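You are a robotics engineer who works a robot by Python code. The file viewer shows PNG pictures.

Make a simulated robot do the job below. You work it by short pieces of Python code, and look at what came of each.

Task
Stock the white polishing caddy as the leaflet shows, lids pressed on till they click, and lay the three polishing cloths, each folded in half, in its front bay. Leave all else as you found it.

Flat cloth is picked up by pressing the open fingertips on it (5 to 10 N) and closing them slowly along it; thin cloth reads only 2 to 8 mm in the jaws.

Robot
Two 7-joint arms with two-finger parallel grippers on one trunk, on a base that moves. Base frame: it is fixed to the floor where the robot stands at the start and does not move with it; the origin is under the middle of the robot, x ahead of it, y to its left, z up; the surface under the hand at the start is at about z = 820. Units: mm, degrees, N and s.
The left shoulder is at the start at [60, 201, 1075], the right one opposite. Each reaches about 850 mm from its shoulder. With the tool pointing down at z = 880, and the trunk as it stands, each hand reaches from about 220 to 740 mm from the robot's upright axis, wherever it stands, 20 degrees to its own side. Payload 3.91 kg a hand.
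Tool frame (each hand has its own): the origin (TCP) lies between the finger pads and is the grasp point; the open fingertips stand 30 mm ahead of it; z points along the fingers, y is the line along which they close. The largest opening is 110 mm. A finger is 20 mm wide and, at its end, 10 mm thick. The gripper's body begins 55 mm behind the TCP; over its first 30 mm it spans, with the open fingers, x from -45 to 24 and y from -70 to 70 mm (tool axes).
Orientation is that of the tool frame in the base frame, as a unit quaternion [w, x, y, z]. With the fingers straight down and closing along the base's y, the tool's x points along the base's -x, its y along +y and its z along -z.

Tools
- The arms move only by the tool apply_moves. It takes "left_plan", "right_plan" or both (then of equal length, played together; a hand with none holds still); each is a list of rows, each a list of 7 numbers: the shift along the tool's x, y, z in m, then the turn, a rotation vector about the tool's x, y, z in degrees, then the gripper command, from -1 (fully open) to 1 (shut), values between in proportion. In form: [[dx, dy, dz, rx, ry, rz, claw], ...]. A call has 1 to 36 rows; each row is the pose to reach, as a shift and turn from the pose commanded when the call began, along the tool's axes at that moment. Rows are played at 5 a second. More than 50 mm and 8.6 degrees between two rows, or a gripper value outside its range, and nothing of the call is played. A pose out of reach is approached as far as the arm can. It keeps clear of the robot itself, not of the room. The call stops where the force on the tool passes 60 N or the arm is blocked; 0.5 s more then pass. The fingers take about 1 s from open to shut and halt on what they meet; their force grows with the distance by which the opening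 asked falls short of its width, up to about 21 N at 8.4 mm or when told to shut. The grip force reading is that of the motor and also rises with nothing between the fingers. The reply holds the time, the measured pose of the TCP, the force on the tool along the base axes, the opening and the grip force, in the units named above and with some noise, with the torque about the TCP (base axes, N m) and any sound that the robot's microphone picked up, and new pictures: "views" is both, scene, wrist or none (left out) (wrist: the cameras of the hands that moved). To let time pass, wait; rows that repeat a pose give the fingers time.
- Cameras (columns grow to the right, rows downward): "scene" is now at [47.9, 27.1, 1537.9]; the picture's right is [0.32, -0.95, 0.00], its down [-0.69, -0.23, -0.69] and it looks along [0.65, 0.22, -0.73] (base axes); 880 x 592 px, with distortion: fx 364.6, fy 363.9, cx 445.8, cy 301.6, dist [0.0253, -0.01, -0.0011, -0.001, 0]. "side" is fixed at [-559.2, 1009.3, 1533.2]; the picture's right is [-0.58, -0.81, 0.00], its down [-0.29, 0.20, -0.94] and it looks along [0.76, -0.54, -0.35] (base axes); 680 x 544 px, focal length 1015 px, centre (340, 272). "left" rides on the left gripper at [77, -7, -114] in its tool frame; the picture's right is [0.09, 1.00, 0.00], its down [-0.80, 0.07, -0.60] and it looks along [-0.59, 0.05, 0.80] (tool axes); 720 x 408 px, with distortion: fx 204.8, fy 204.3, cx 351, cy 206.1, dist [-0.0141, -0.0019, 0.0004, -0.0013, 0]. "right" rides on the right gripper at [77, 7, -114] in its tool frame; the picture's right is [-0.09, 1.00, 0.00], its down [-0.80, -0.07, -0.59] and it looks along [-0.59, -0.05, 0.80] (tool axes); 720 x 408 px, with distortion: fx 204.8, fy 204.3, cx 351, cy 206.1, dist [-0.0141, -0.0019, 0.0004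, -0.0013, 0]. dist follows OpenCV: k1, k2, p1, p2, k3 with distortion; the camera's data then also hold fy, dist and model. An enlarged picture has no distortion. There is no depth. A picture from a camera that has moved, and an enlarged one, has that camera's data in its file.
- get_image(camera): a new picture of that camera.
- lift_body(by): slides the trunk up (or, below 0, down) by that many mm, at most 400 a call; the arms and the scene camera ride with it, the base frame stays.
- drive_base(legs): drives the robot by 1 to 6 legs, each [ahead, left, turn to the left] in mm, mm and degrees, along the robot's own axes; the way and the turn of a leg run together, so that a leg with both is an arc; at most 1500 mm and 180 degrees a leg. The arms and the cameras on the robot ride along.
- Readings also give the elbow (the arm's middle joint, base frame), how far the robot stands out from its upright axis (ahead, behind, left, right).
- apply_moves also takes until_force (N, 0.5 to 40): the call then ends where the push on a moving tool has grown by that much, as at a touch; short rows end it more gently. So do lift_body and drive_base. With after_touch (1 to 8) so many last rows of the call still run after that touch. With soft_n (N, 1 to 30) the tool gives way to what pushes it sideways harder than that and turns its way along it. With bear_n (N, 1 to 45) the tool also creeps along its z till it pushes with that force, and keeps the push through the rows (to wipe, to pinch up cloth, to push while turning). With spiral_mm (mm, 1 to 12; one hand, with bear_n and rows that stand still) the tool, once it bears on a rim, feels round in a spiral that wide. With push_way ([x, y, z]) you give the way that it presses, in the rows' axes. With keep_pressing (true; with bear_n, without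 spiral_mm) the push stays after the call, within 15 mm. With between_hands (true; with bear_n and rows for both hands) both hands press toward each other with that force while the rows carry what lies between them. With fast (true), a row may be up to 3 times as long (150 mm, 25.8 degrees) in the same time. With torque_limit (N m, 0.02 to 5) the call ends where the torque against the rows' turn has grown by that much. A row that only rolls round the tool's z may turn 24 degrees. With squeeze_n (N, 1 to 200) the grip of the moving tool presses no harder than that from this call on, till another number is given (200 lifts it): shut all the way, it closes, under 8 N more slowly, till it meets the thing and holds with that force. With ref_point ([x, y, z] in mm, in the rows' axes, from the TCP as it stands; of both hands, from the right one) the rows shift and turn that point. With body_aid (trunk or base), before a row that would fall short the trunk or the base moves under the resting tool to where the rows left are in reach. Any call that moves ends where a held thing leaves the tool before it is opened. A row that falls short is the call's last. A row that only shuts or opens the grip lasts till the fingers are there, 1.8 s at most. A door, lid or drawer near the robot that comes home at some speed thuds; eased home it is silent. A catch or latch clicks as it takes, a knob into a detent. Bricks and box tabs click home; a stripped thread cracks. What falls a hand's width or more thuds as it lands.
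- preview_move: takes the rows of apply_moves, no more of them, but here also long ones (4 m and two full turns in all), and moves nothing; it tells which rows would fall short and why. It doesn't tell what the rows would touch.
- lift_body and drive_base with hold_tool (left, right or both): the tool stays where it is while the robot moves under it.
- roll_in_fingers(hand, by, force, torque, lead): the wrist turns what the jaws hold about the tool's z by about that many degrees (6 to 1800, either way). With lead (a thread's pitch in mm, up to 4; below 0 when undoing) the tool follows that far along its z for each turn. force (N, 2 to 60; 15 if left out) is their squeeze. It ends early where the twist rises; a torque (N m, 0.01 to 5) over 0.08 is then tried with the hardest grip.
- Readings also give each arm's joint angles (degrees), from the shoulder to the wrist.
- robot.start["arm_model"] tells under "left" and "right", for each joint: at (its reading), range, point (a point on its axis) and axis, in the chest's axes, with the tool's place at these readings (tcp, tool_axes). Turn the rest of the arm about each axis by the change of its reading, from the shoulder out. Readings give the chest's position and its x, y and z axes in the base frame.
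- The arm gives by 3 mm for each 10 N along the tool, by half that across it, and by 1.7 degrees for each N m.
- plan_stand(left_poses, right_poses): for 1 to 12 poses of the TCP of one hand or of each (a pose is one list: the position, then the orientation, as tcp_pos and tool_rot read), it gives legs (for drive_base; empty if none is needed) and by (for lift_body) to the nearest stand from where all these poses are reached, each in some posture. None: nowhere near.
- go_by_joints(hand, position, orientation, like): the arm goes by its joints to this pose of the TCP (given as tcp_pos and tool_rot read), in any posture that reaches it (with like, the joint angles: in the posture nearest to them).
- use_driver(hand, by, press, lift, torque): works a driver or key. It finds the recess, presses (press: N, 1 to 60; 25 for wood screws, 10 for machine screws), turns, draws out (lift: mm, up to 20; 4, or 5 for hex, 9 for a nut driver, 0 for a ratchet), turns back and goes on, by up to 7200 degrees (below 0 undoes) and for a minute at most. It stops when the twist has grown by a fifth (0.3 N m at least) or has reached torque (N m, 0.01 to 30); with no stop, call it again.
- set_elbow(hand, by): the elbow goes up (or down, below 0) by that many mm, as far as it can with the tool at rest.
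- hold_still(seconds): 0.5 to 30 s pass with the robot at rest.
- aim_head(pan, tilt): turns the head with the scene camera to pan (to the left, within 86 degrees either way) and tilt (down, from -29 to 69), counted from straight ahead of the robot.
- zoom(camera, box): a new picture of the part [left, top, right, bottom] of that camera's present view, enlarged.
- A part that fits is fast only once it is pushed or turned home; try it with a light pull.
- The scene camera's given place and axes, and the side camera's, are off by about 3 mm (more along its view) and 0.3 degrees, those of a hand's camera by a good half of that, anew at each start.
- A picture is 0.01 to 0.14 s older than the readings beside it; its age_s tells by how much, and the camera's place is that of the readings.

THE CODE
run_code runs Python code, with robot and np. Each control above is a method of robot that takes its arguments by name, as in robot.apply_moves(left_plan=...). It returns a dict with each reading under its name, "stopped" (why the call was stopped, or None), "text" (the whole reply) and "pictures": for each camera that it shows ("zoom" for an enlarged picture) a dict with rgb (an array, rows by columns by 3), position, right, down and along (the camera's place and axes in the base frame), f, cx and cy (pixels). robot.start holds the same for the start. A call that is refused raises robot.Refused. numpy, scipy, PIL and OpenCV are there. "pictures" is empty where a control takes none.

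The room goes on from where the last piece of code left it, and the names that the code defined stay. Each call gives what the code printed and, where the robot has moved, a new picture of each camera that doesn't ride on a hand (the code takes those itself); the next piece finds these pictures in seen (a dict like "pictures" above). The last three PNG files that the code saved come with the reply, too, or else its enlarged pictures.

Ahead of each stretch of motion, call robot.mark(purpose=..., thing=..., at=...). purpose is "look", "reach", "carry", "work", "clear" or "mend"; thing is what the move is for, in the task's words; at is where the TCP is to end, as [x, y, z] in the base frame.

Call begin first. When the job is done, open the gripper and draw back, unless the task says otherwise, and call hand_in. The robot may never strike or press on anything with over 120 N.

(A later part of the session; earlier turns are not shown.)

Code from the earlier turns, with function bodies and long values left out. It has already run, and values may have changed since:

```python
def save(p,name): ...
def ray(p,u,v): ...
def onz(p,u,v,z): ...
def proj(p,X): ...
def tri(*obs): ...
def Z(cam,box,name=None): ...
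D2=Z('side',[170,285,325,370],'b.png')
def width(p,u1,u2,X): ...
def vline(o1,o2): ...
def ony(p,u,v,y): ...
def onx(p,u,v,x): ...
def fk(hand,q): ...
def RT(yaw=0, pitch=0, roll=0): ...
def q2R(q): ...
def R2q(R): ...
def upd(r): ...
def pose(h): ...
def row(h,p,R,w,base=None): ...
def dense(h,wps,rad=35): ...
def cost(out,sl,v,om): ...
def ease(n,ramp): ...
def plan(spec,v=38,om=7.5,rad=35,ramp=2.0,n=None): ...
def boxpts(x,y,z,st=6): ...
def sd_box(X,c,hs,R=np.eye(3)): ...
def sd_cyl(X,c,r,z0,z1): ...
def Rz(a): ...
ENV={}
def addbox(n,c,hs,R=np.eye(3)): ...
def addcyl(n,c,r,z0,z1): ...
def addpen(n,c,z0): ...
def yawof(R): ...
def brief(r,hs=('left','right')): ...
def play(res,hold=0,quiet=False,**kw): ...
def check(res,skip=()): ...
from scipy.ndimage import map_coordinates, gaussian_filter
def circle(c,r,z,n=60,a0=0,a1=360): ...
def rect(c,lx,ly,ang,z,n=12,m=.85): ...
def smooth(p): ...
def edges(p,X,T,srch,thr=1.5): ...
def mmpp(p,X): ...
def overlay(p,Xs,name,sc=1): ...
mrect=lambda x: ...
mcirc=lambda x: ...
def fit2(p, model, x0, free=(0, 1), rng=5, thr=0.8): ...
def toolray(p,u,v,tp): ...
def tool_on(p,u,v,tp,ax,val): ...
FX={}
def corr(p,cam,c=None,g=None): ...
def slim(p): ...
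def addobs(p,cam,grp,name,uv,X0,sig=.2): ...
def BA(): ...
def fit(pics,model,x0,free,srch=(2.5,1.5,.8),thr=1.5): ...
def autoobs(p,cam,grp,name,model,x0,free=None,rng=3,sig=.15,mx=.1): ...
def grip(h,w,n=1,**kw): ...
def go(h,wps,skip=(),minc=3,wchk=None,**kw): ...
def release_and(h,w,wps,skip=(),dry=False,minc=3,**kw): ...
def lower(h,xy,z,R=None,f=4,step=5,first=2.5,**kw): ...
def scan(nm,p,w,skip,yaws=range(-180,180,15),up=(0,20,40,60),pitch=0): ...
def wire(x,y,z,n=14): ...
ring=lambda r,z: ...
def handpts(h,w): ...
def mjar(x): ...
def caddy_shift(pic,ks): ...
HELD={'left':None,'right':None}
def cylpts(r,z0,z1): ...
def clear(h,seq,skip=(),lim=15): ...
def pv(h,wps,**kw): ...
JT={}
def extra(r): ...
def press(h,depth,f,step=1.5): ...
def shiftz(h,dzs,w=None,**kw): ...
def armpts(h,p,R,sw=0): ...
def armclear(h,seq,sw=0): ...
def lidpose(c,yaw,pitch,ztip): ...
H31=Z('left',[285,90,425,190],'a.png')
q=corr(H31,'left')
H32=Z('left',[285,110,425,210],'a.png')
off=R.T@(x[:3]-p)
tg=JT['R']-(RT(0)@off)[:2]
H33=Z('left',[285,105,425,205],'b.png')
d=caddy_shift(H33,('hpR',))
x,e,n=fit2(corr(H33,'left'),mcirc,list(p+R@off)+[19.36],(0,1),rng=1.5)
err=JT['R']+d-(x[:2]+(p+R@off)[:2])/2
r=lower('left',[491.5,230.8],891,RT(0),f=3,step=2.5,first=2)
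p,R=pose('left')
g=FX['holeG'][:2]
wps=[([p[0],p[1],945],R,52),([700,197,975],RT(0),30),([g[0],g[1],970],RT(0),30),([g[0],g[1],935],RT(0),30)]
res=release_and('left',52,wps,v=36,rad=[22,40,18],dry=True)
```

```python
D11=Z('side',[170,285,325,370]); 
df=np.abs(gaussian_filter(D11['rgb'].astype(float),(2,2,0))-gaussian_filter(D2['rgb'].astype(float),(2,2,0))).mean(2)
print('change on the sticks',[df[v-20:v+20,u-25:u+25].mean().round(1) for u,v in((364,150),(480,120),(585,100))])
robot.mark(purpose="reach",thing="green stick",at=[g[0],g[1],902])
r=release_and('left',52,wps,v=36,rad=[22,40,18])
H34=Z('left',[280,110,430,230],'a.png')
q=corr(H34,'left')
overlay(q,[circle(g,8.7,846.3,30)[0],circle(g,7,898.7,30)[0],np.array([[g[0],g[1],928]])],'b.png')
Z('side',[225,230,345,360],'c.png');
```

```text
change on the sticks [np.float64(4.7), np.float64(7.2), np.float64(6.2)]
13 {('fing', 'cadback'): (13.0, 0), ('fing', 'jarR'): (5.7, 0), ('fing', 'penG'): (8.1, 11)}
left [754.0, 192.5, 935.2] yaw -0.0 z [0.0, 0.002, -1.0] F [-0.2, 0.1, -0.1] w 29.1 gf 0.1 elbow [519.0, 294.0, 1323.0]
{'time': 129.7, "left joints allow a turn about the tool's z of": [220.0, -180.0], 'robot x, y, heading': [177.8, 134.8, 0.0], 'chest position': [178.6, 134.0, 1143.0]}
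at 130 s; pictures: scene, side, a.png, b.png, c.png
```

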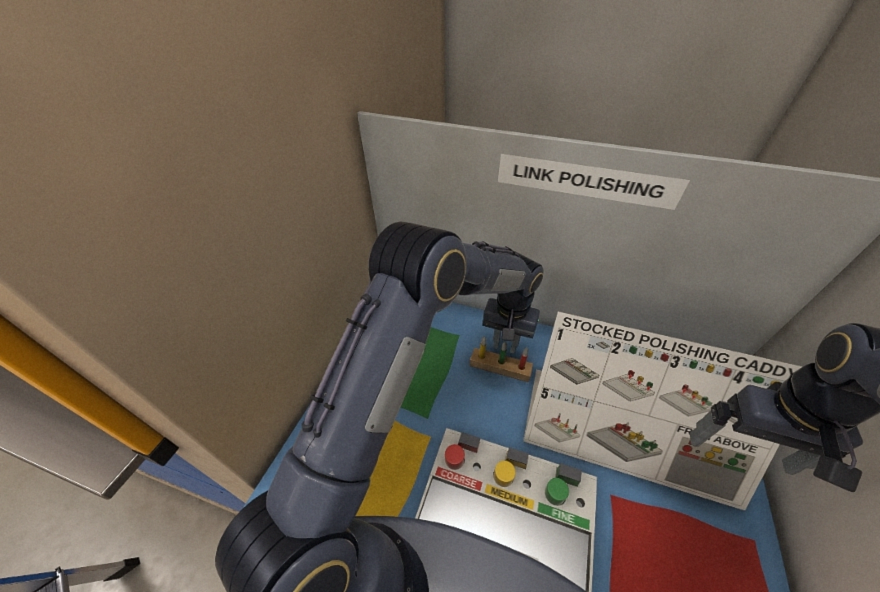

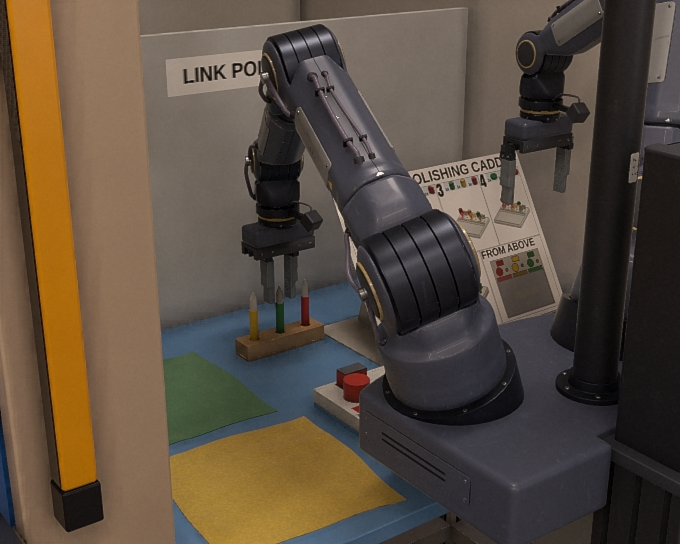

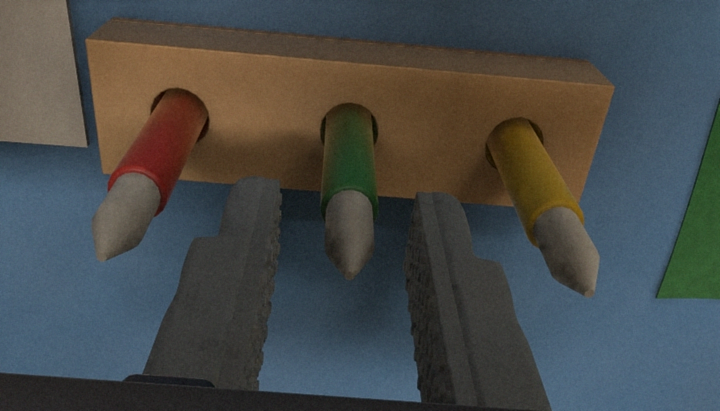

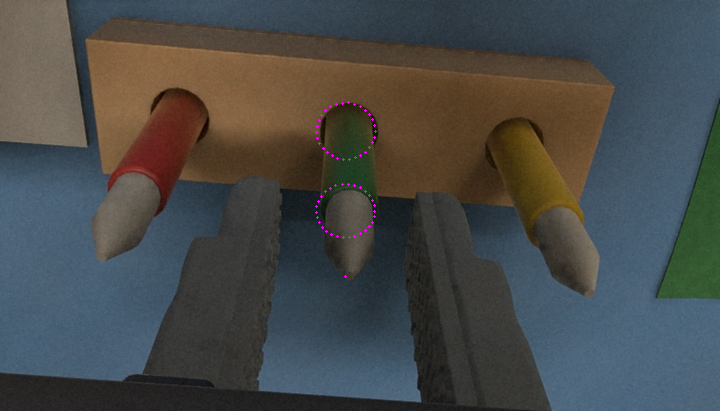

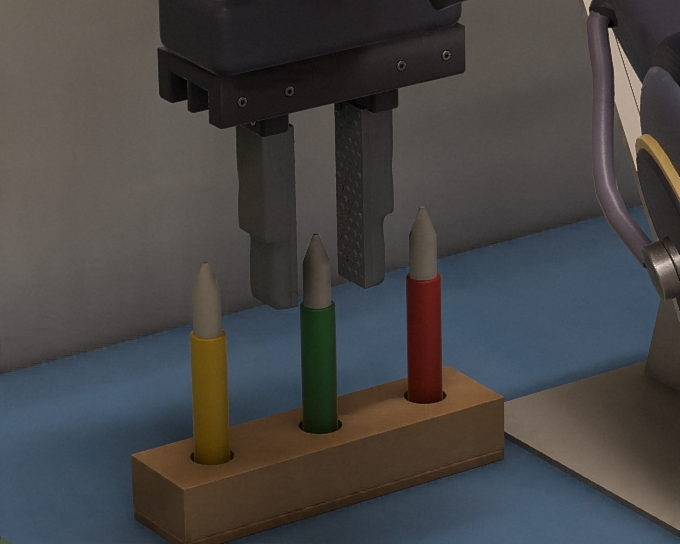

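```python
PH={c:onz(q,u,v,846.3)[:2] for c,(u,v) in {'G':(349.5,131.5),'R':(180,116),'Y':(515,147)}.items()}; print(PH)
print([onz(q,u,v,928.5) for u,v in((350,277),(103,258),(589,293))])
g=PH['G']
go('left',[([g[0],g[1],902],RT(0),30)],v=16)
r=grip('left',0)
H35=Z('left',[300,130,410,230],'a.png'); p,R=pose('left')
assert 11<r['left_width']<15
off=R.T@(np.r_[g,823]-p); off[1]=0; print(off)
del ENV['penG']; HELD['left']=cylpts(7,30,79)
Rp=Rz(-yawof(R))@R
tg=FX['hpG'][:2]-(Rp@off)[:2]; print(tg)
wps=[([p[0],p[1],972],R,0),([590,175,975],R,0),([500,60,975],Rp,0),([tg[0],tg[1],972],Rp,0),([tg[0],tg[1],936],Rp,0)]
rd=[25,70,40,18]
res=plan({'left':wps},v=36,rad=rd); print(clear('left',[(a,b,14) for a,b,c in res['left']]),armclear('left',res['left'])); print(np.array([s[0] for s in res['left']]))
pv('left',wps,v=36,rad=rd)
```

```text
{'G': array([753.79, 193.91]), 'R': array([753.64, 143.57]), 'Y': array([754.06, 244.38])}
[array([753.58, 193.73, 928.5 ]), array([753.62, 143.97, 928.5 ]), array([752.97, 243.48, 928.5 ])]
5 rows {('fing', 'penG'): (6.8, 4), ('fing', 'penY'): (12.2, 4), ('fing', 'penR'): (13.3, 2)}
left [753.6, 193.6, 901.2] yaw -0.0 z [0.0, 0.002, -1.0] F [0.0, 0.2, 0.0] w 29.1 gf 0.1 elbow [529.0, 290.0, 1305.0]
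{'time': 131.0, "left joints allow a turn about the tool's z of": [220.0, -180.0], 'robot x, y, heading': [177.8, 134.8, 0.1], 'chest position': [178.6, 134.0, 1143.0]}
left [754.2, 194.1, 901.4] yaw 0.0 z [-0.002, 0.002, -1.0] F [-0.1, 0.1, -0.1] w 13.0 gf 21.0 elbow [530.0, 290.0, 1304.0]
{'time': 132.0, "left joints allow a turn about the tool's z of": [220.0, -180.0], 'robot x, y, heading': [177.8, 134.8, 0.1], 'chest position': [178.6, 134.0, 1143.0]}
[ 0.25  0.   78.4 ]
[492.64 -16.1 ]
{} (51.4, 'leaflet', 0)
[[754.2  194.1  909.78]
 [754.2  194.1  934.94]
 [747.21 193.29 966.61]
 [715.23 189.57 972.71]
 [681.92 185.69 973.32]
 [648.66 181.5  973.92]
 [616.39 172.58 974.43]
 [586.67 157.17 974.79]
 [560.87 135.84 974.97]
 [539.29 110.2  975.  ]
 [518.87  83.6  974.98]
 [503.52  53.88 974.52]
 [496.25  21.26 973.47]
 [493.12 -11.07 968.22]
 [492.64 -16.1  944.38]
 [492.64 -16.1  936.  ]]
every row is in reach
at 132 s; pictures: scene, side, a.png
```

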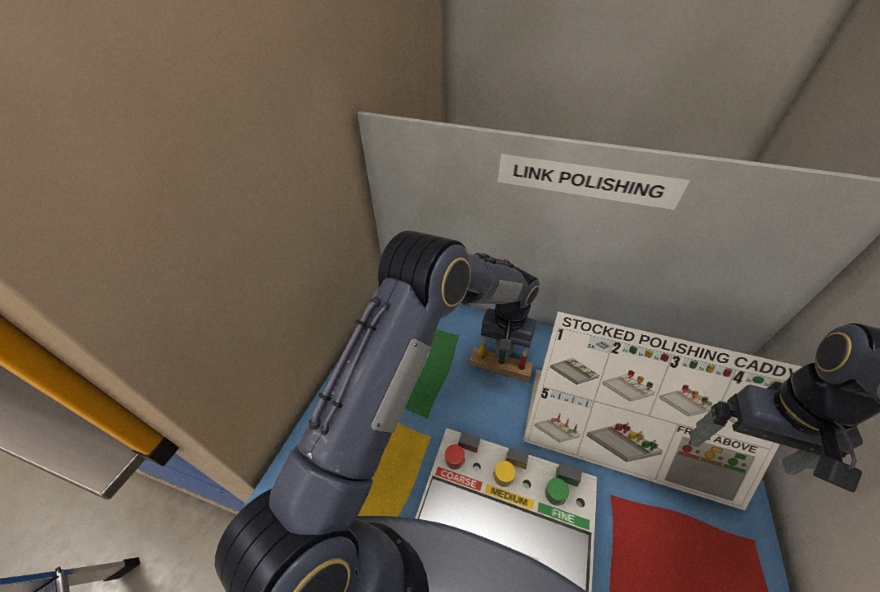

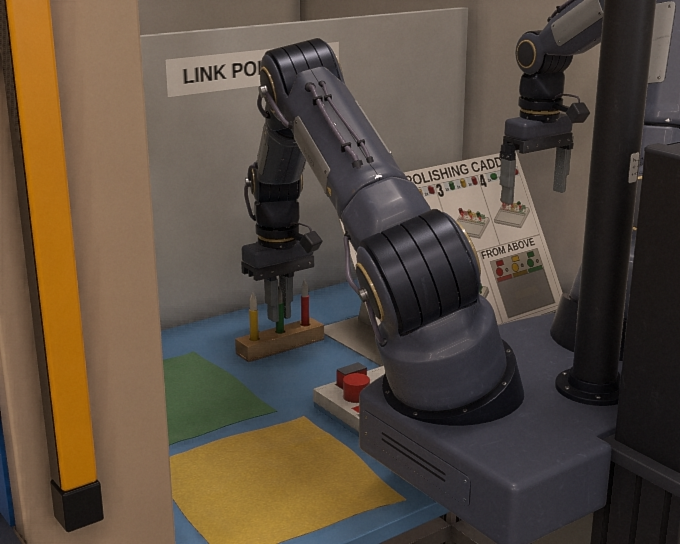

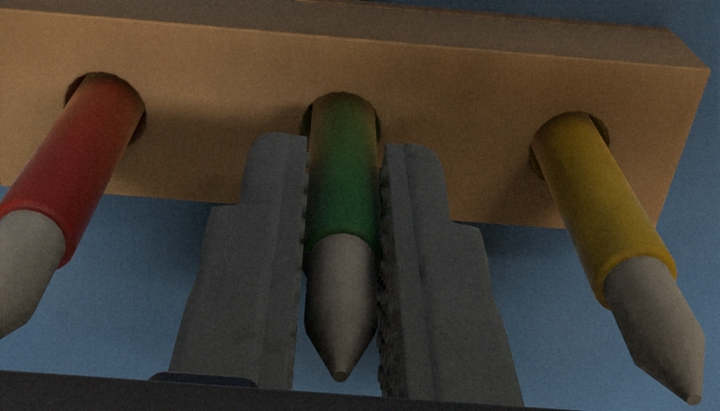

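```python
robot.mark(purpose="carry",thing="green stick",at=[tg[0],tg[1],908])
go('left',wps,v=36,rad=rd,wchk=14)
H36=Z('left',[295,105,415,215],'a.png')
p,R=pose('left')
uv=proj(corr(robot.get_image(camera='right')['pictures']['right'],'right'),[FX['hpG']])[0]; print(uv)
R3=Z('right',[int(uv[0]-55),max(0,int(uv[1]-35)),int(uv[0]+65),int(uv[1]+35)],'b.png')
q=corr(H36,'left'); b=p+R@off; print(b)
overlay(q,[circle(FX['hpG'],8,849.2,30)[0],circle(b,7,b[2]+2,30)[0]],'c.png')
```

```text
16 rows {}
left [492.2, -17.0, 935.6] yaw 0.0 z [-0.002, 0.002, -1.0] F [-0.1, 0.0, -0.1] w 13.0 gf 21.0 elbow [393.0, 157.0, 1382.0]
{'time': 135.7, "left joints allow a turn about the tool's z of": [270.0, -160.0], 'robot x, y, heading': [177.8, 134.8, 0.0], 'chest position': [177.8, 133.3, 1143.0]}
[462.94  52.12]
[491.79 -16.84 857.2 ]
at 136 s; pictures: scene, side, a.png, b.png, c.png
```

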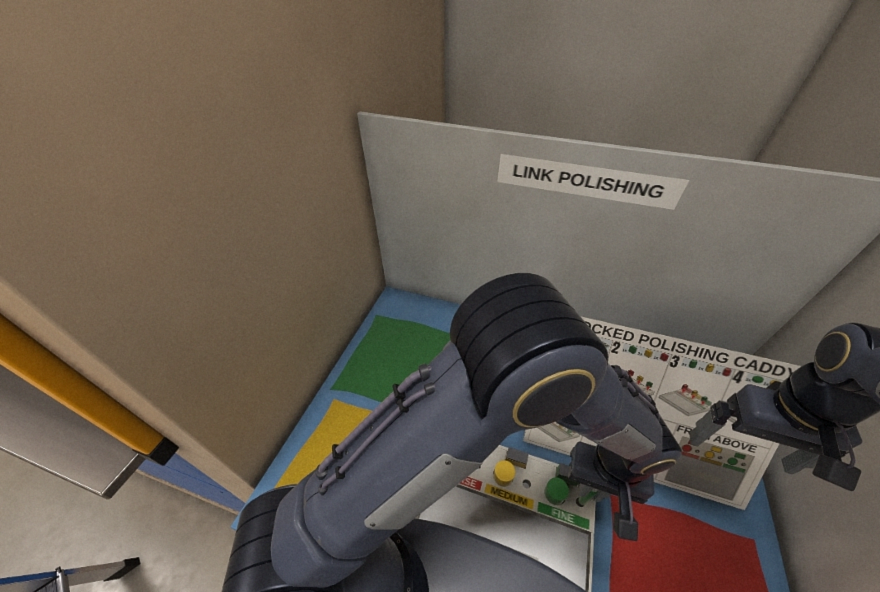

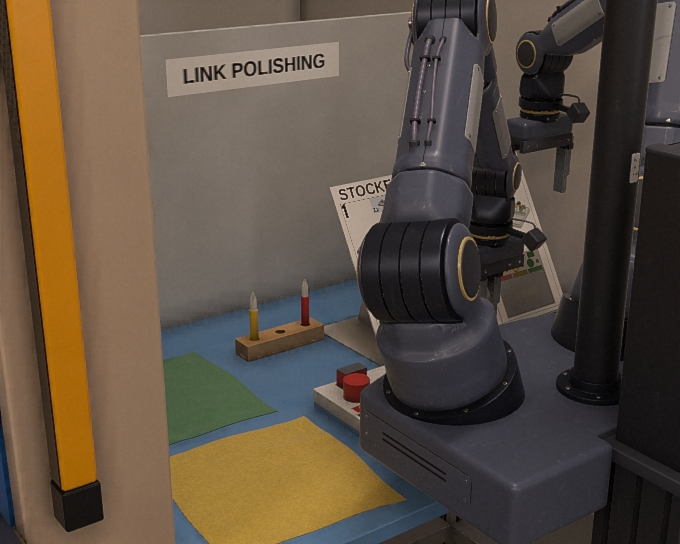

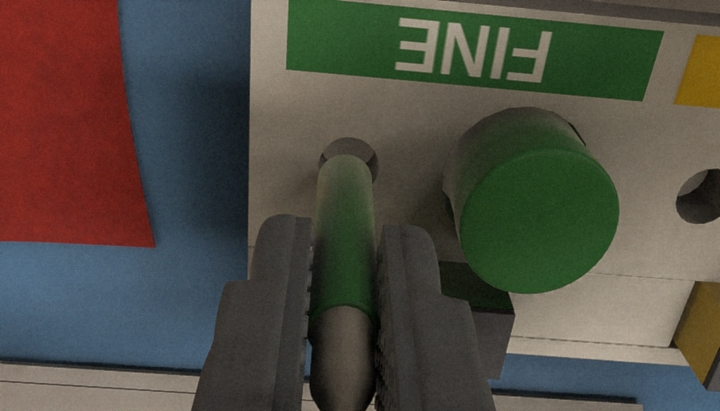

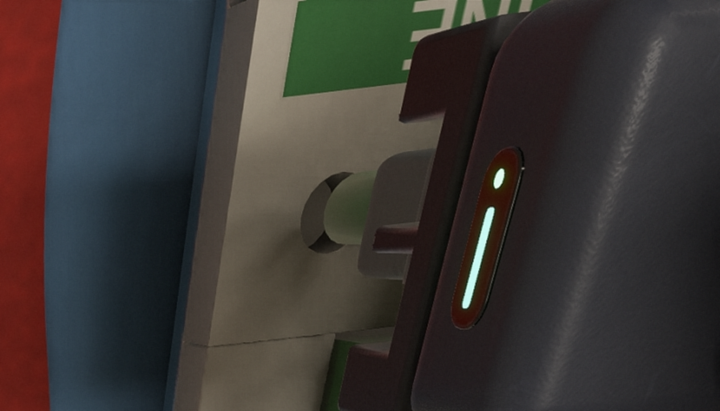

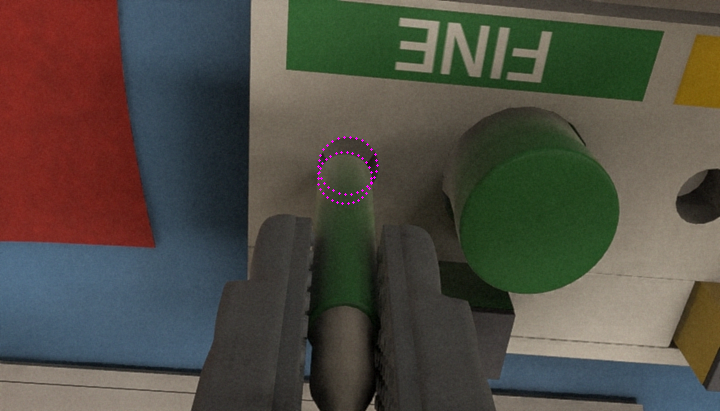

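```python
r=lower('left',p[:2]+[0,1.1],905.5,Rp,f=3,first=3); extra(r)
Z('left',[295,105,415,215],'a.png');
```

```text
left [492.4, -15.7, 906.3] yaw 0.0 z [-0.002, 0.004, -1.0] F [-0.1, 0.4, 0.4] w 13.0 gf 20.8 elbow [402.0, 143.0, 1366.0]
{'time': 137.5, "left joints allow a turn about the tool's z of": [270.0, -160.0], 'robot x, y, heading': [177.8, 134.8, 0.1], 'chest position': [177.8, 133.3, 1143.1]}
[]
at 138 s; pictures: scene, side, a.png
```

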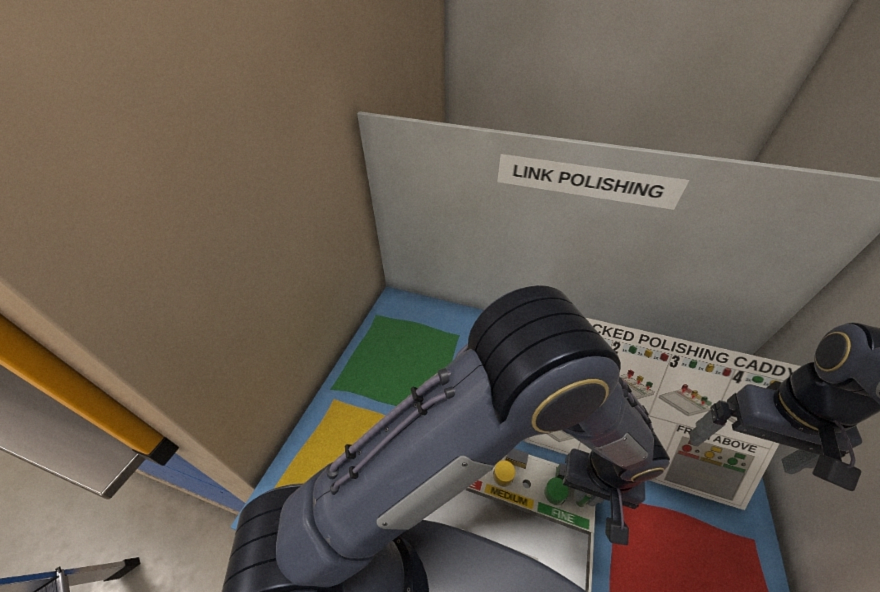

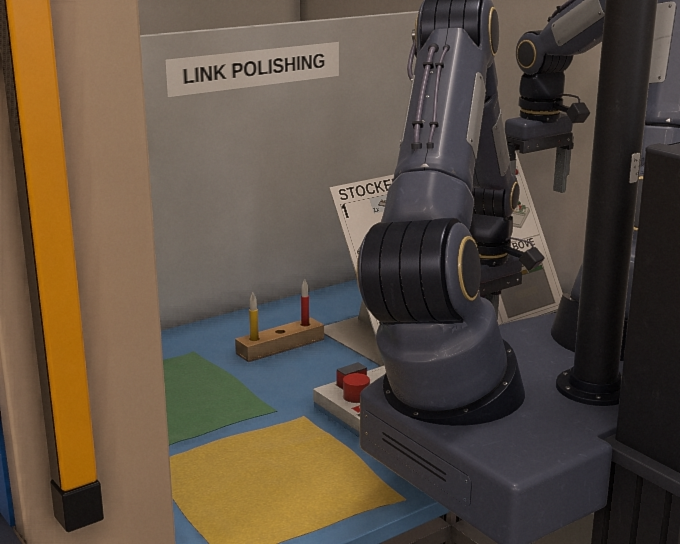

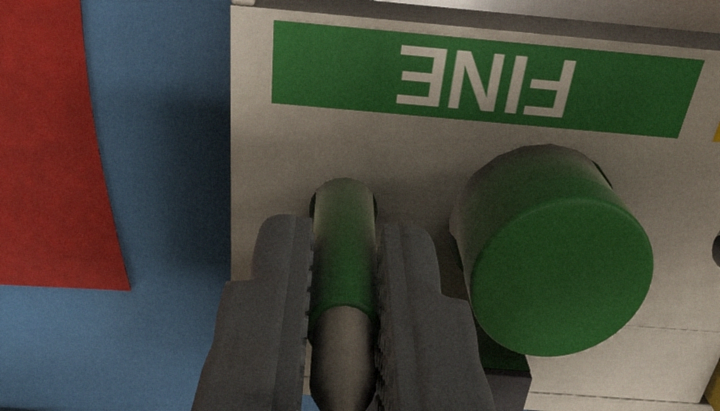

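```python
HELD['left']=None; addpen('penG',FX['hpG'],828.5)
p,R=pose('left'); g=np.array([753.8,244.1])
wps=[([p[0],p[1],990],R,24),([560,140,985],RT(0),28),([690,240,978],RT(0),30),([g[0],g[1],972],RT(0),30),([g[0],g[1],935],RT(0),30)]
rd=[18,60,40,18]
res=release_and('left',22,wps,v=38,rad=rd,dry=True); print(armclear('left',res['left']))
robot.mark(purpose="reach",thing="yellow stick",at=[g[0],g[1],902])
r=release_and('left',22,wps,v=38,rad=rd,minc=2.5)
H37=Z('left',[280,110,430,230],'a.png')
q=corr(H37,'left')
overlay(q,[circle(g,8.7,846.3,30)[0],circle(g,7,898.7,30)[0],np.array([[g[0],g[1],928]])],'a.png')
Z('scene',[440,425,620,540],'b.png');
```

```text
17 {('fing', 'jarG'): (5.0, 0), ('fing', 'penG'): (3.7, 0), ('fing', 'penY'): (7.0, 15)}
every row is in reach
(106.5, 'leaflet', 16)
17 {('fing', 'jarG'): (5.0, 0), ('fing', 'penG'): (3.7, 0), ('fing', 'penY'): (7.0, 15)}
left [754.0, 245.0, 934.5] yaw -0.1 z [-0.002, 0.0, -1.0] F [0.1, 0.1, -0.2] w 31.0 gf 0.1 elbow [517.0, 322.0, 1331.0]
{'time': 141.7, "left joints allow a turn about the tool's z of": [210.0, -190.0], 'robot x, y, heading': [177.8, 134.8, 0.1], 'chest position': [178.6, 134.2, 1143.1]}
at 142 s; pictures: scene, side, a.png, b.png
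```

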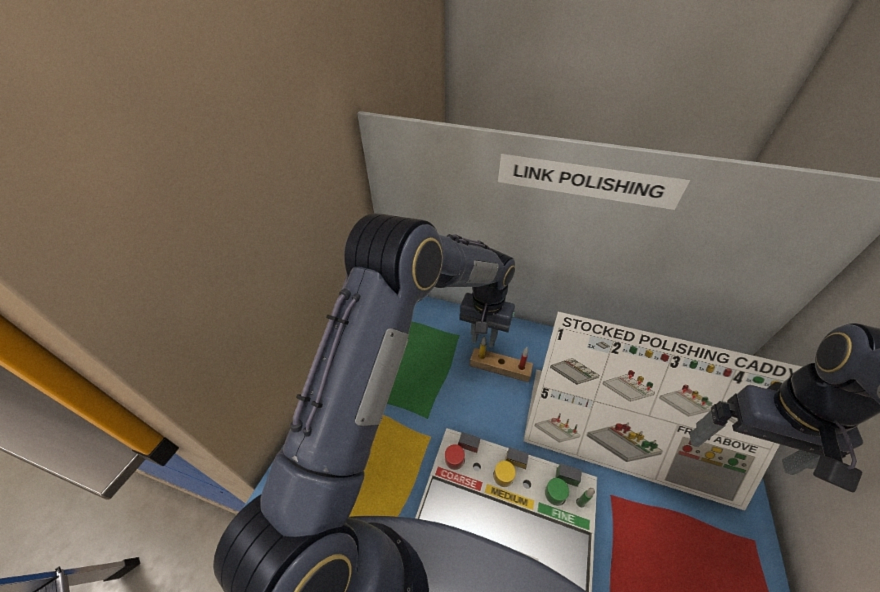

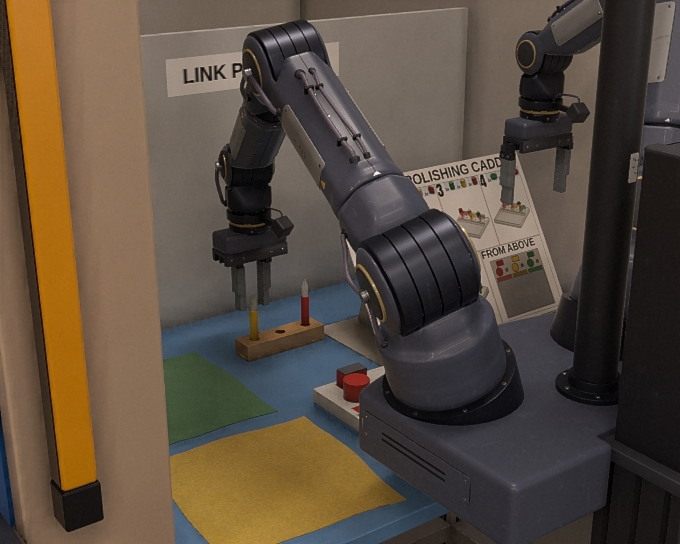

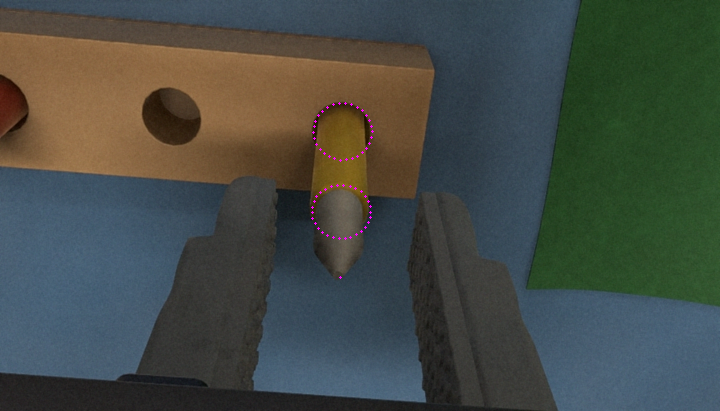

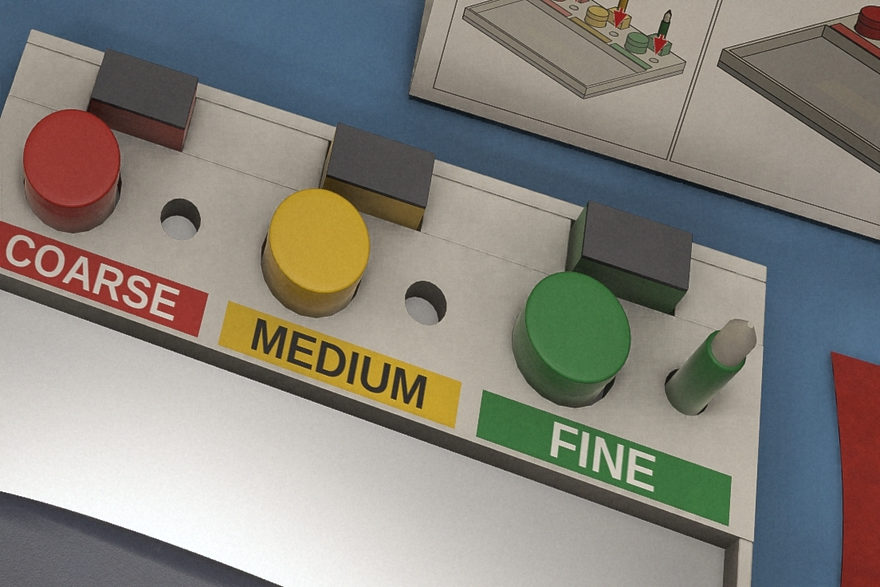

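```python
g=np.array([753.7,243.7])
go('left',[([g[0],g[1],904],RT(0),30)],v=16)
r=grip('left',0)
H38=Z('left',[300,130,410,230],'a.png'); p,R=pose('left')
assert 11<r['left_width']<15
off=R.T@(np.r_[g,825]-p); off[1]=0; print(off)
del ENV['penY']; HELD['left']=cylpts(7,30,off[2])
Rp=Rz(-yawof(R))@R
tg=FX['hpY'][:2]-(Rp@off)[:2]; print(tg)
wps=[([p[0],p[1],974],R,0),([590,190,976],R,0),([tg[0],tg[1],976],Rp,0),([tg[0],tg[1],856+off[2]],Rp,0)]
rd=[25,70,18]
pv('left',wps,v=36,rad=rd)
robot.mark(purpose="carry",thing="yellow stick",at=[tg[0],tg[1],830+off[2]])
go('left',wps,v=36,rad=rd,wchk=14)
H39=Z('left',[295,105,415,215],'b.png')
p,R=pose('left'); q=corr(H39,'left'); b=p+R@off; print(b)
overlay(q,[circle(FX['hpY'],8,849.2,30)[0],circle(b,7,b[2]+1.5,30)[0]],'c.png')
```

```text
4 rows {('fing', 'penY'): (6.3, 0)}
left [753.6, 242.7, 903.6] yaw -0.1 z [-0.002, 0.0, -1.0] F [0.1, 0.1, 0.1] w 31.0 gf 0.1 elbow [527.0, 317.0, 1314.0]
{'time': 142.8, "left joints allow a turn about the tool's z of": [210.0, -190.0], 'robot x, y, heading': [177.8, 134.8, 0.1], 'chest position': [178.6, 134.1, 1143.0]}
left [753.9, 243.3, 904.3] yaw -0.1 z [0.004, -0.004, -1.0] F [0.1, 0.0, 1.8] w 12.8 gf 20.9 elbow [527.0, 318.0, 1315.0]
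{'time': 143.7, "left joints allow a turn about the tool's z of": [210.0, -190.0], 'robot x, y, heading': [177.8, 134.8, 0.0], 'chest position': [178.4, 134.1, 1143.1]}
[ 0.52  0.   79.3 ]
[491.96  84.42]
every row is in reach
14 rows {}
left [491.6, 83.5, 934.8] yaw -0.1 z [0.004, -0.002, -1.0] F [-0.2, 0.3, -0.4] w 12.8 gf 20.9 elbow [402.0, 213.0, 1411.0]
{'time': 147.0, "left joints allow a turn about the tool's z of": [270.0, -180.0], 'robot x, y, heading': [177.8, 134.8, 0.1], 'chest position': [177.8, 133.7, 1143.1]}
[491.4   83.34 855.5 ]
at 147 s; pictures: scene, side, a.png, b.png, c.png
```

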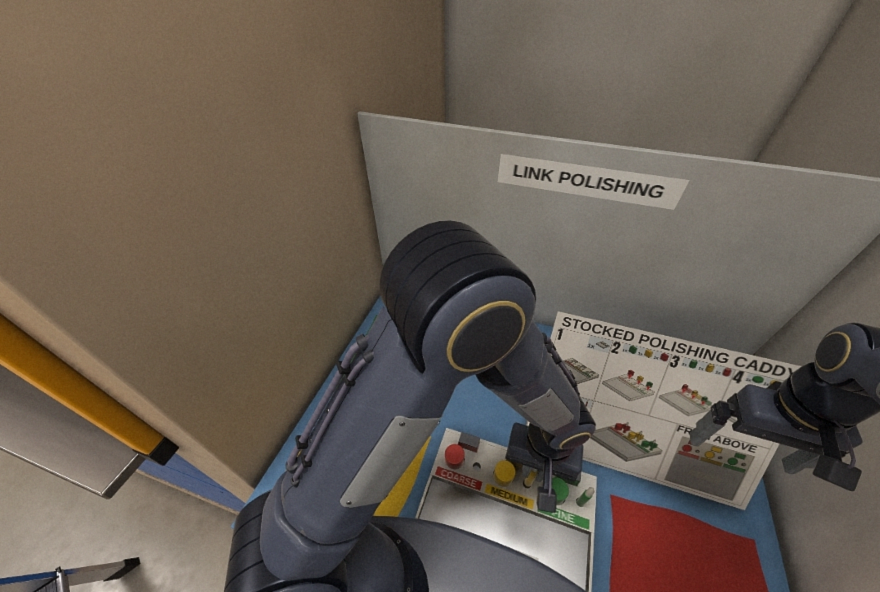

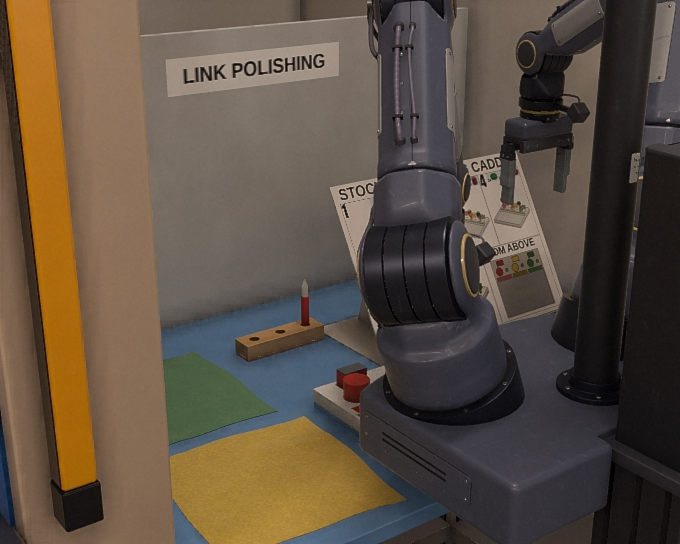

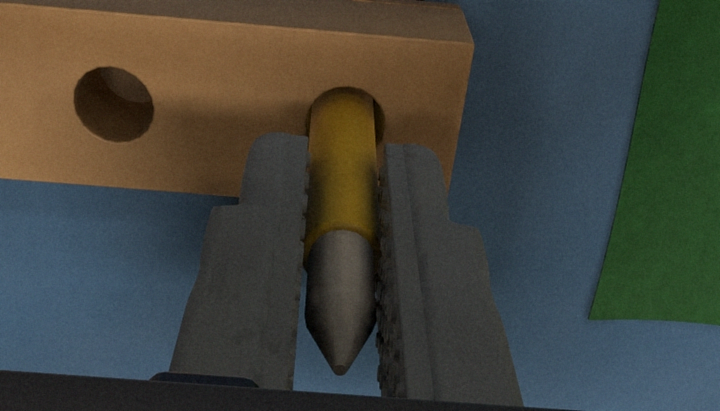

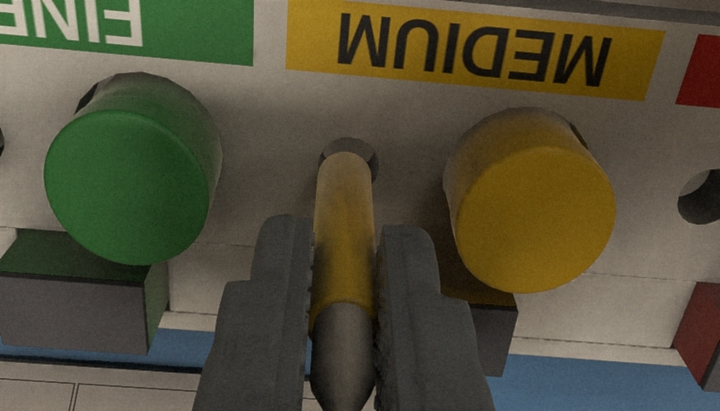

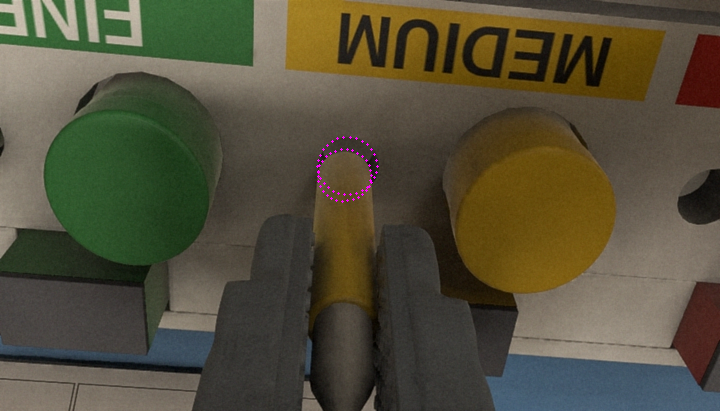

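```python
r=lower('left',p[:2]+[-.1,1.3],907.3,Rp,f=3,first=3); extra(r)
Z('left',[295,105,415,215],'a.png')
def penpose(c,yaw,pitch):
    R=RT(yaw,pitch); return np.array([c[0],c[1],888.])-15*R[:,2],R
HELD['left']=None
for yaw,pitch in ((-90,15),(-90,20),(-90,25),(-100,20),(-75,20),(-60,25)):
    pp,RR=penpose(PH['R'],yaw,pitch)
    seq=[(pp+[0,0,dz],RR,30) for dz in (0,15,30,50,70)]
    print(yaw,pitch,pp,clear('left',seq,('table','penR'),lim=35),armclear('left',seq))
```

```text
STOPPED: stopped in row 6 (left hand): the force on the tool changed by as much as was asked; the commanded pose now lies on the row's line, as far along as the tool got
left [492.1, 84.5, 909.4] yaw 0.3 z [0.004, 0.0, -1.0] F [0.0, 0.2, -0.2] w 12.8 gf 20.8 elbow [413.0, 198.0, 1396.0]
{'time': 149.0, "left joints allow a turn about the tool's z of": [270.0, -180.0], 'robot x, y, heading': [177.8, 134.8, 0.0], 'chest position': [177.8, 133.6, 1143.0], 'stopped in row 6 (left hand)': "the force on the tool changed by as much as was asked; the commanded pose now lies on the row's line, as far along as the tool got"}
[]
-90 15 [753.64 147.45 902.49] {('fing', 'rack'): (23.9, 0), ('body', 'leaflet'): (14.9, 4)} (53.9, 'leaflet', 0)
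-90 20 [753.64 148.7  902.1 ] {('fing', 'rack'): (23.5, 0), ('body', 'leaflet'): (22.5, 4)} (70.9, 'leaflet', 0)
-90 25 [753.64 149.91 901.59] {('fing', 'rack'): (23.2, 0), ('body', 'leaflet'): (30.2, 4)} (87.9, 'leaflet', 0)
-100 20 [754.53 148.62 902.1 ] {('fing', 'rack'): (23.5, 0), ('body', 'leaflet'): (27.9, 4)} (72.2, 'leaflet', 0)
-75 20 [752.31 148.53 902.1 ] {('fing', 'rack'): (23.5, 0), ('body', 'leaflet'): (12.7, 4)} (67.3, 'leaflet', 0)
-60 25 [750.47 149.06 901.59] {('fing', 'rack'): (23.2, 0), ('body', 'leaflet'): (12.0, 4)} (77.2, 'leaflet', 0)
at 149 s; pictures: scene, side, a.png
```

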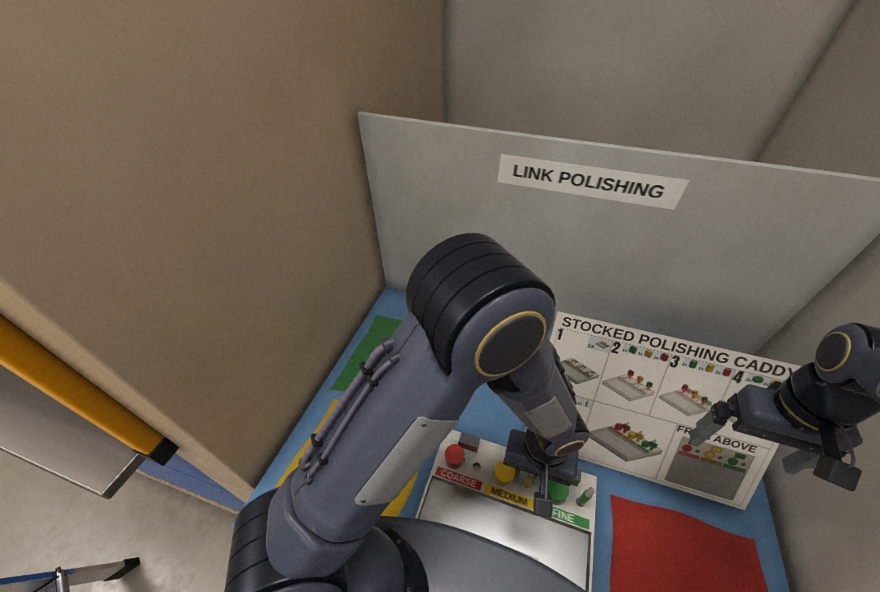

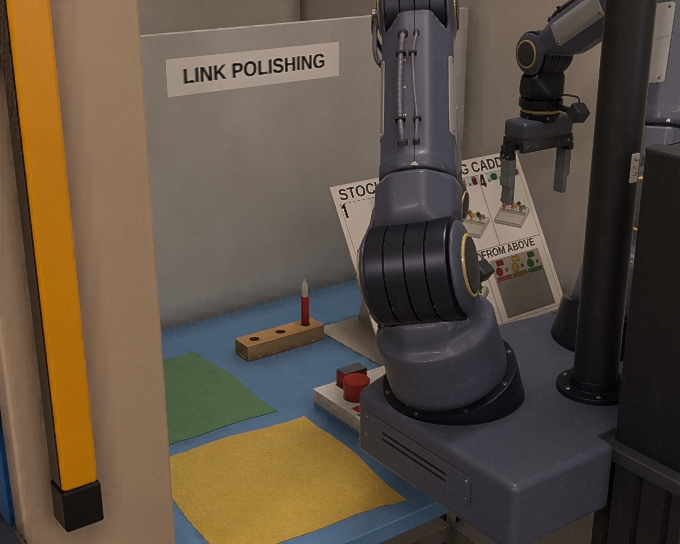

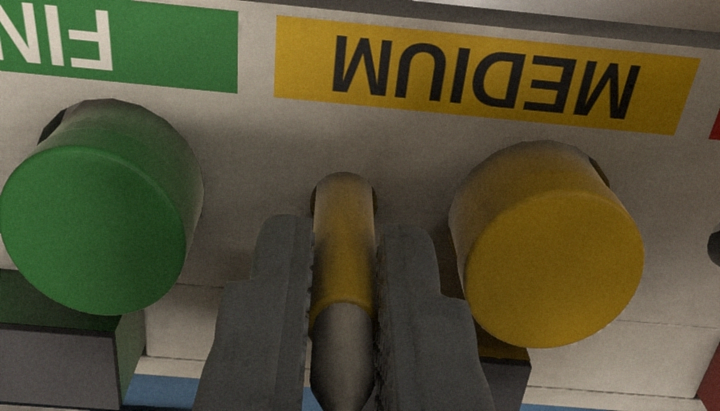

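```python
addpen('penY',FX['hpY'],830)
p,R=pose('left'); pp,RR=penpose(PH['R'],-92,20); zz=RR[:,2]
wps=[([p[0],p[1],992],R,24),([590,190,990],RT(-45,10),30),([720,205,990],RT(-88,19),30),(pp-75*zz,RR,30),(pp-28*zz,RR,30)]
rd=[18,60,30,18]
res=release_and('left',22,wps,v=36,rad=rd,dry=True); print(armclear('left',res['left']))
robot.mark(purpose="reach",thing="red stick",at=list(pp))
r=release_and('left',22,wps,v=36,rad=rd,minc=2.5)
H40=Z('left',[280,90,430,230],'a.png')
q=corr(H40,'left'); g=PH['R']
overlay(q,[circle(g,8.7,846.3,30)[0],circle(g,7,898.7,30)[0],np.array([[g[0],g[1],928]])],'a.png')
Z('side',[225,190,375,350],'b.png');
```

```text
20 {('fing', 'jarY'): (5.5, 0), ('fing', 'jarG'): (13.9, 0), ('fing', 'penY'): (3.6, 0), ('fing', 'penR'): (7.8, 19)}
every row is in reach
(86.1, 'leaflet', 19)
20 {('fing', 'jarY'): (5.5, 0), ('fing', 'jarG'): (13.9, 0), ('fing', 'penY'): (3.6, 0), ('fing', 'penR'): (7.8, 19)}
left [754.7, 158.6, 927.7] yaw -92.2 z [-0.014, -0.347, -0.938] F [-0.3, 1.1, -0.8] w 28.8 gf 0.1 elbow [541.0, 399.0, 1274.0]
{'time': 153.9, "left joints allow a turn about the tool's z of": [120.0, -280.0], 'robot x, y, heading': [177.8, 134.8, 0.1], 'chest position': [178.6, 134.3, 1143.1]}
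at 154 s; pictures: scene, side, a.png, b.png
```

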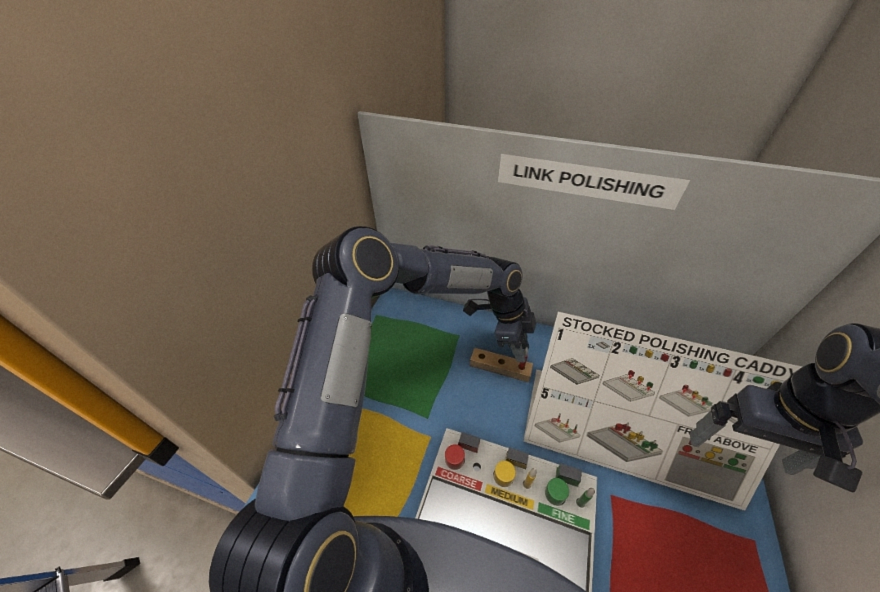

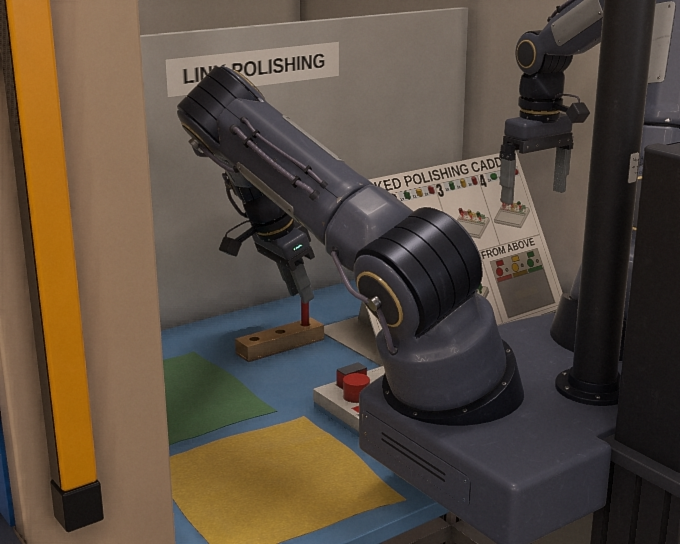

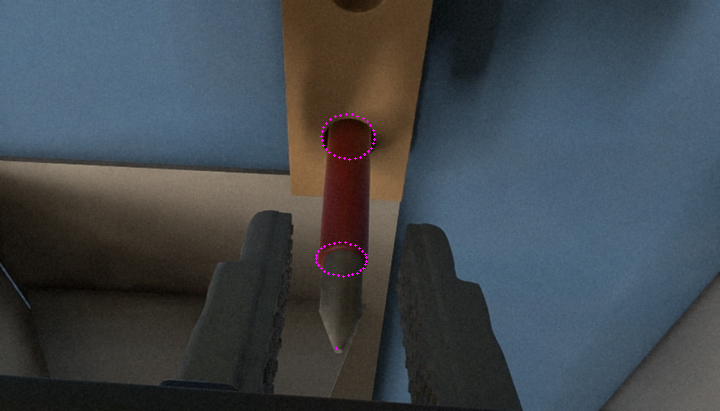

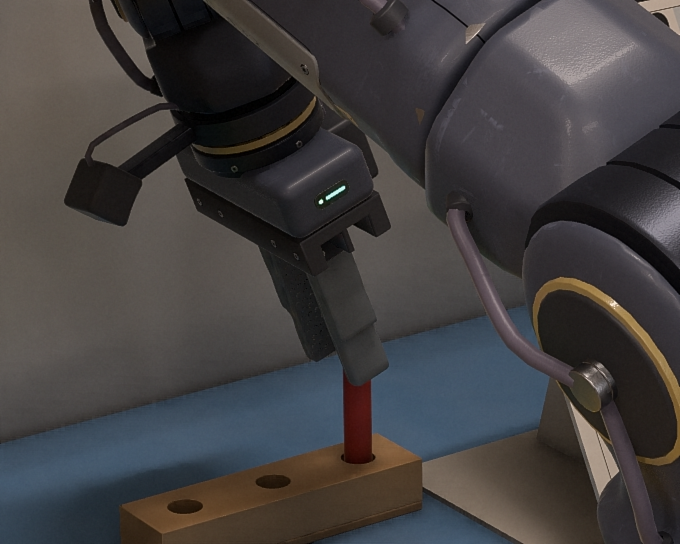

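```python
g=np.array([753.8,143.3]); pp,RR=penpose(g,-92,20)
go('left',[(pp,RR,30)],v=14)
r=grip('left',0)
H41=Z('left',[295,110,415,230],'a.png'); p,R=pose('left')
assert 11<r['left_width']<15
off=R.T@(np.r_[g,825]-p); off[1]=0; print(off)
del ENV['penR']; HELD['left']=(np.concatenate([ring(7,z) for z in np.linspace(0,50,6)])+(R@off))@R
Rp=Rz(-12)@R
tg=FX['hpR'][:2]-(Rp@off)[:2]; zt=856-(Rp@off)[2]; print(tg,zt)
wps=[([p[0],p[1],950],R,0),([690,195,972],R,0),([tg[0],tg[1],974],Rp,0),([tg[0],tg[1],zt],Rp,0)]
rd=[14,50,18]
pv('left',wps,v=34,rad=rd)
print(clear('left',[(np.array([tg[0],tg[1],zt-26]),Rp,22)]))
robot.mark(purpose="carry",thing="red stick",at=[tg[0],tg[1],zt-26])
r=go('left',wps,v=34,rad=rd,wchk=14); print(r['left_joint angles'])
H42=Z('left',[295,90,415,200],'b.png')
p,R=pose('left'); q=corr(H42,'left'); b=p+R@off; print(b)
overlay(q,[circle(FX['hpR'],8,849.2,30)[0],circle(b,7,b[2]+1.5,30)[0]],'c.png')
```

```text
4 rows {('fing', 'penR'): (7.3, 0)}
left [753.7, 147.9, 902.2] yaw -91.8 z [-0.007, -0.344, -0.939] F [-0.2, 1.1, -1.0] w 28.8 gf 0.0 elbow [549.0, 389.0, 1260.0]
{'time': 155.1, "left joints allow a turn about the tool's z of": [120.0, -280.0], 'robot x, y, heading': [177.8, 134.8, 0.1], 'chest position': [178.6, 134.2, 1143.1]}
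left [753.5, 148.1, 902.4] yaw -91.9 z [-0.007, -0.344, -0.939] F [-0.1, 1.0, -0.9] w 13.0 gf 20.9 elbow [549.0, 389.0, 1260.0]
{'time': 155.8, "left joints allow a turn about the tool's z of": [120.0, -280.0], 'robot x, y, heading': [177.8, 134.8, 0.0], 'chest position': [178.6, 134.3, 1143.0]}
[22.13  0.   74.32]
[492.12 188.87] 933.4005463651871
every row is in reach
{('fing', 'blkR'): (11.0, 0)}
13 rows {}
left [491.9, 189.5, 933.9] yaw -103.6 z [-0.083, -0.334, -0.939] F [-0.6, 1.1, -1.0] w 13.0 gf 21.5 elbow [456.0, 432.0, 1381.0]
{'time': 158.9, "left joints allow a turn about the tool's z of": [150.0, -320.0], 'robot x, y, heading': [177.8, 134.8, 0.1], 'chest position': [177.9, 134.4, 1143.1]}
[2.1, 40.7, 18.6, 128.5, -34.5, 20.5, -56.9]
[490.59 184.91 856.5 ]
at 159 s; pictures: scene, side, a.png, b.png, c.png
```

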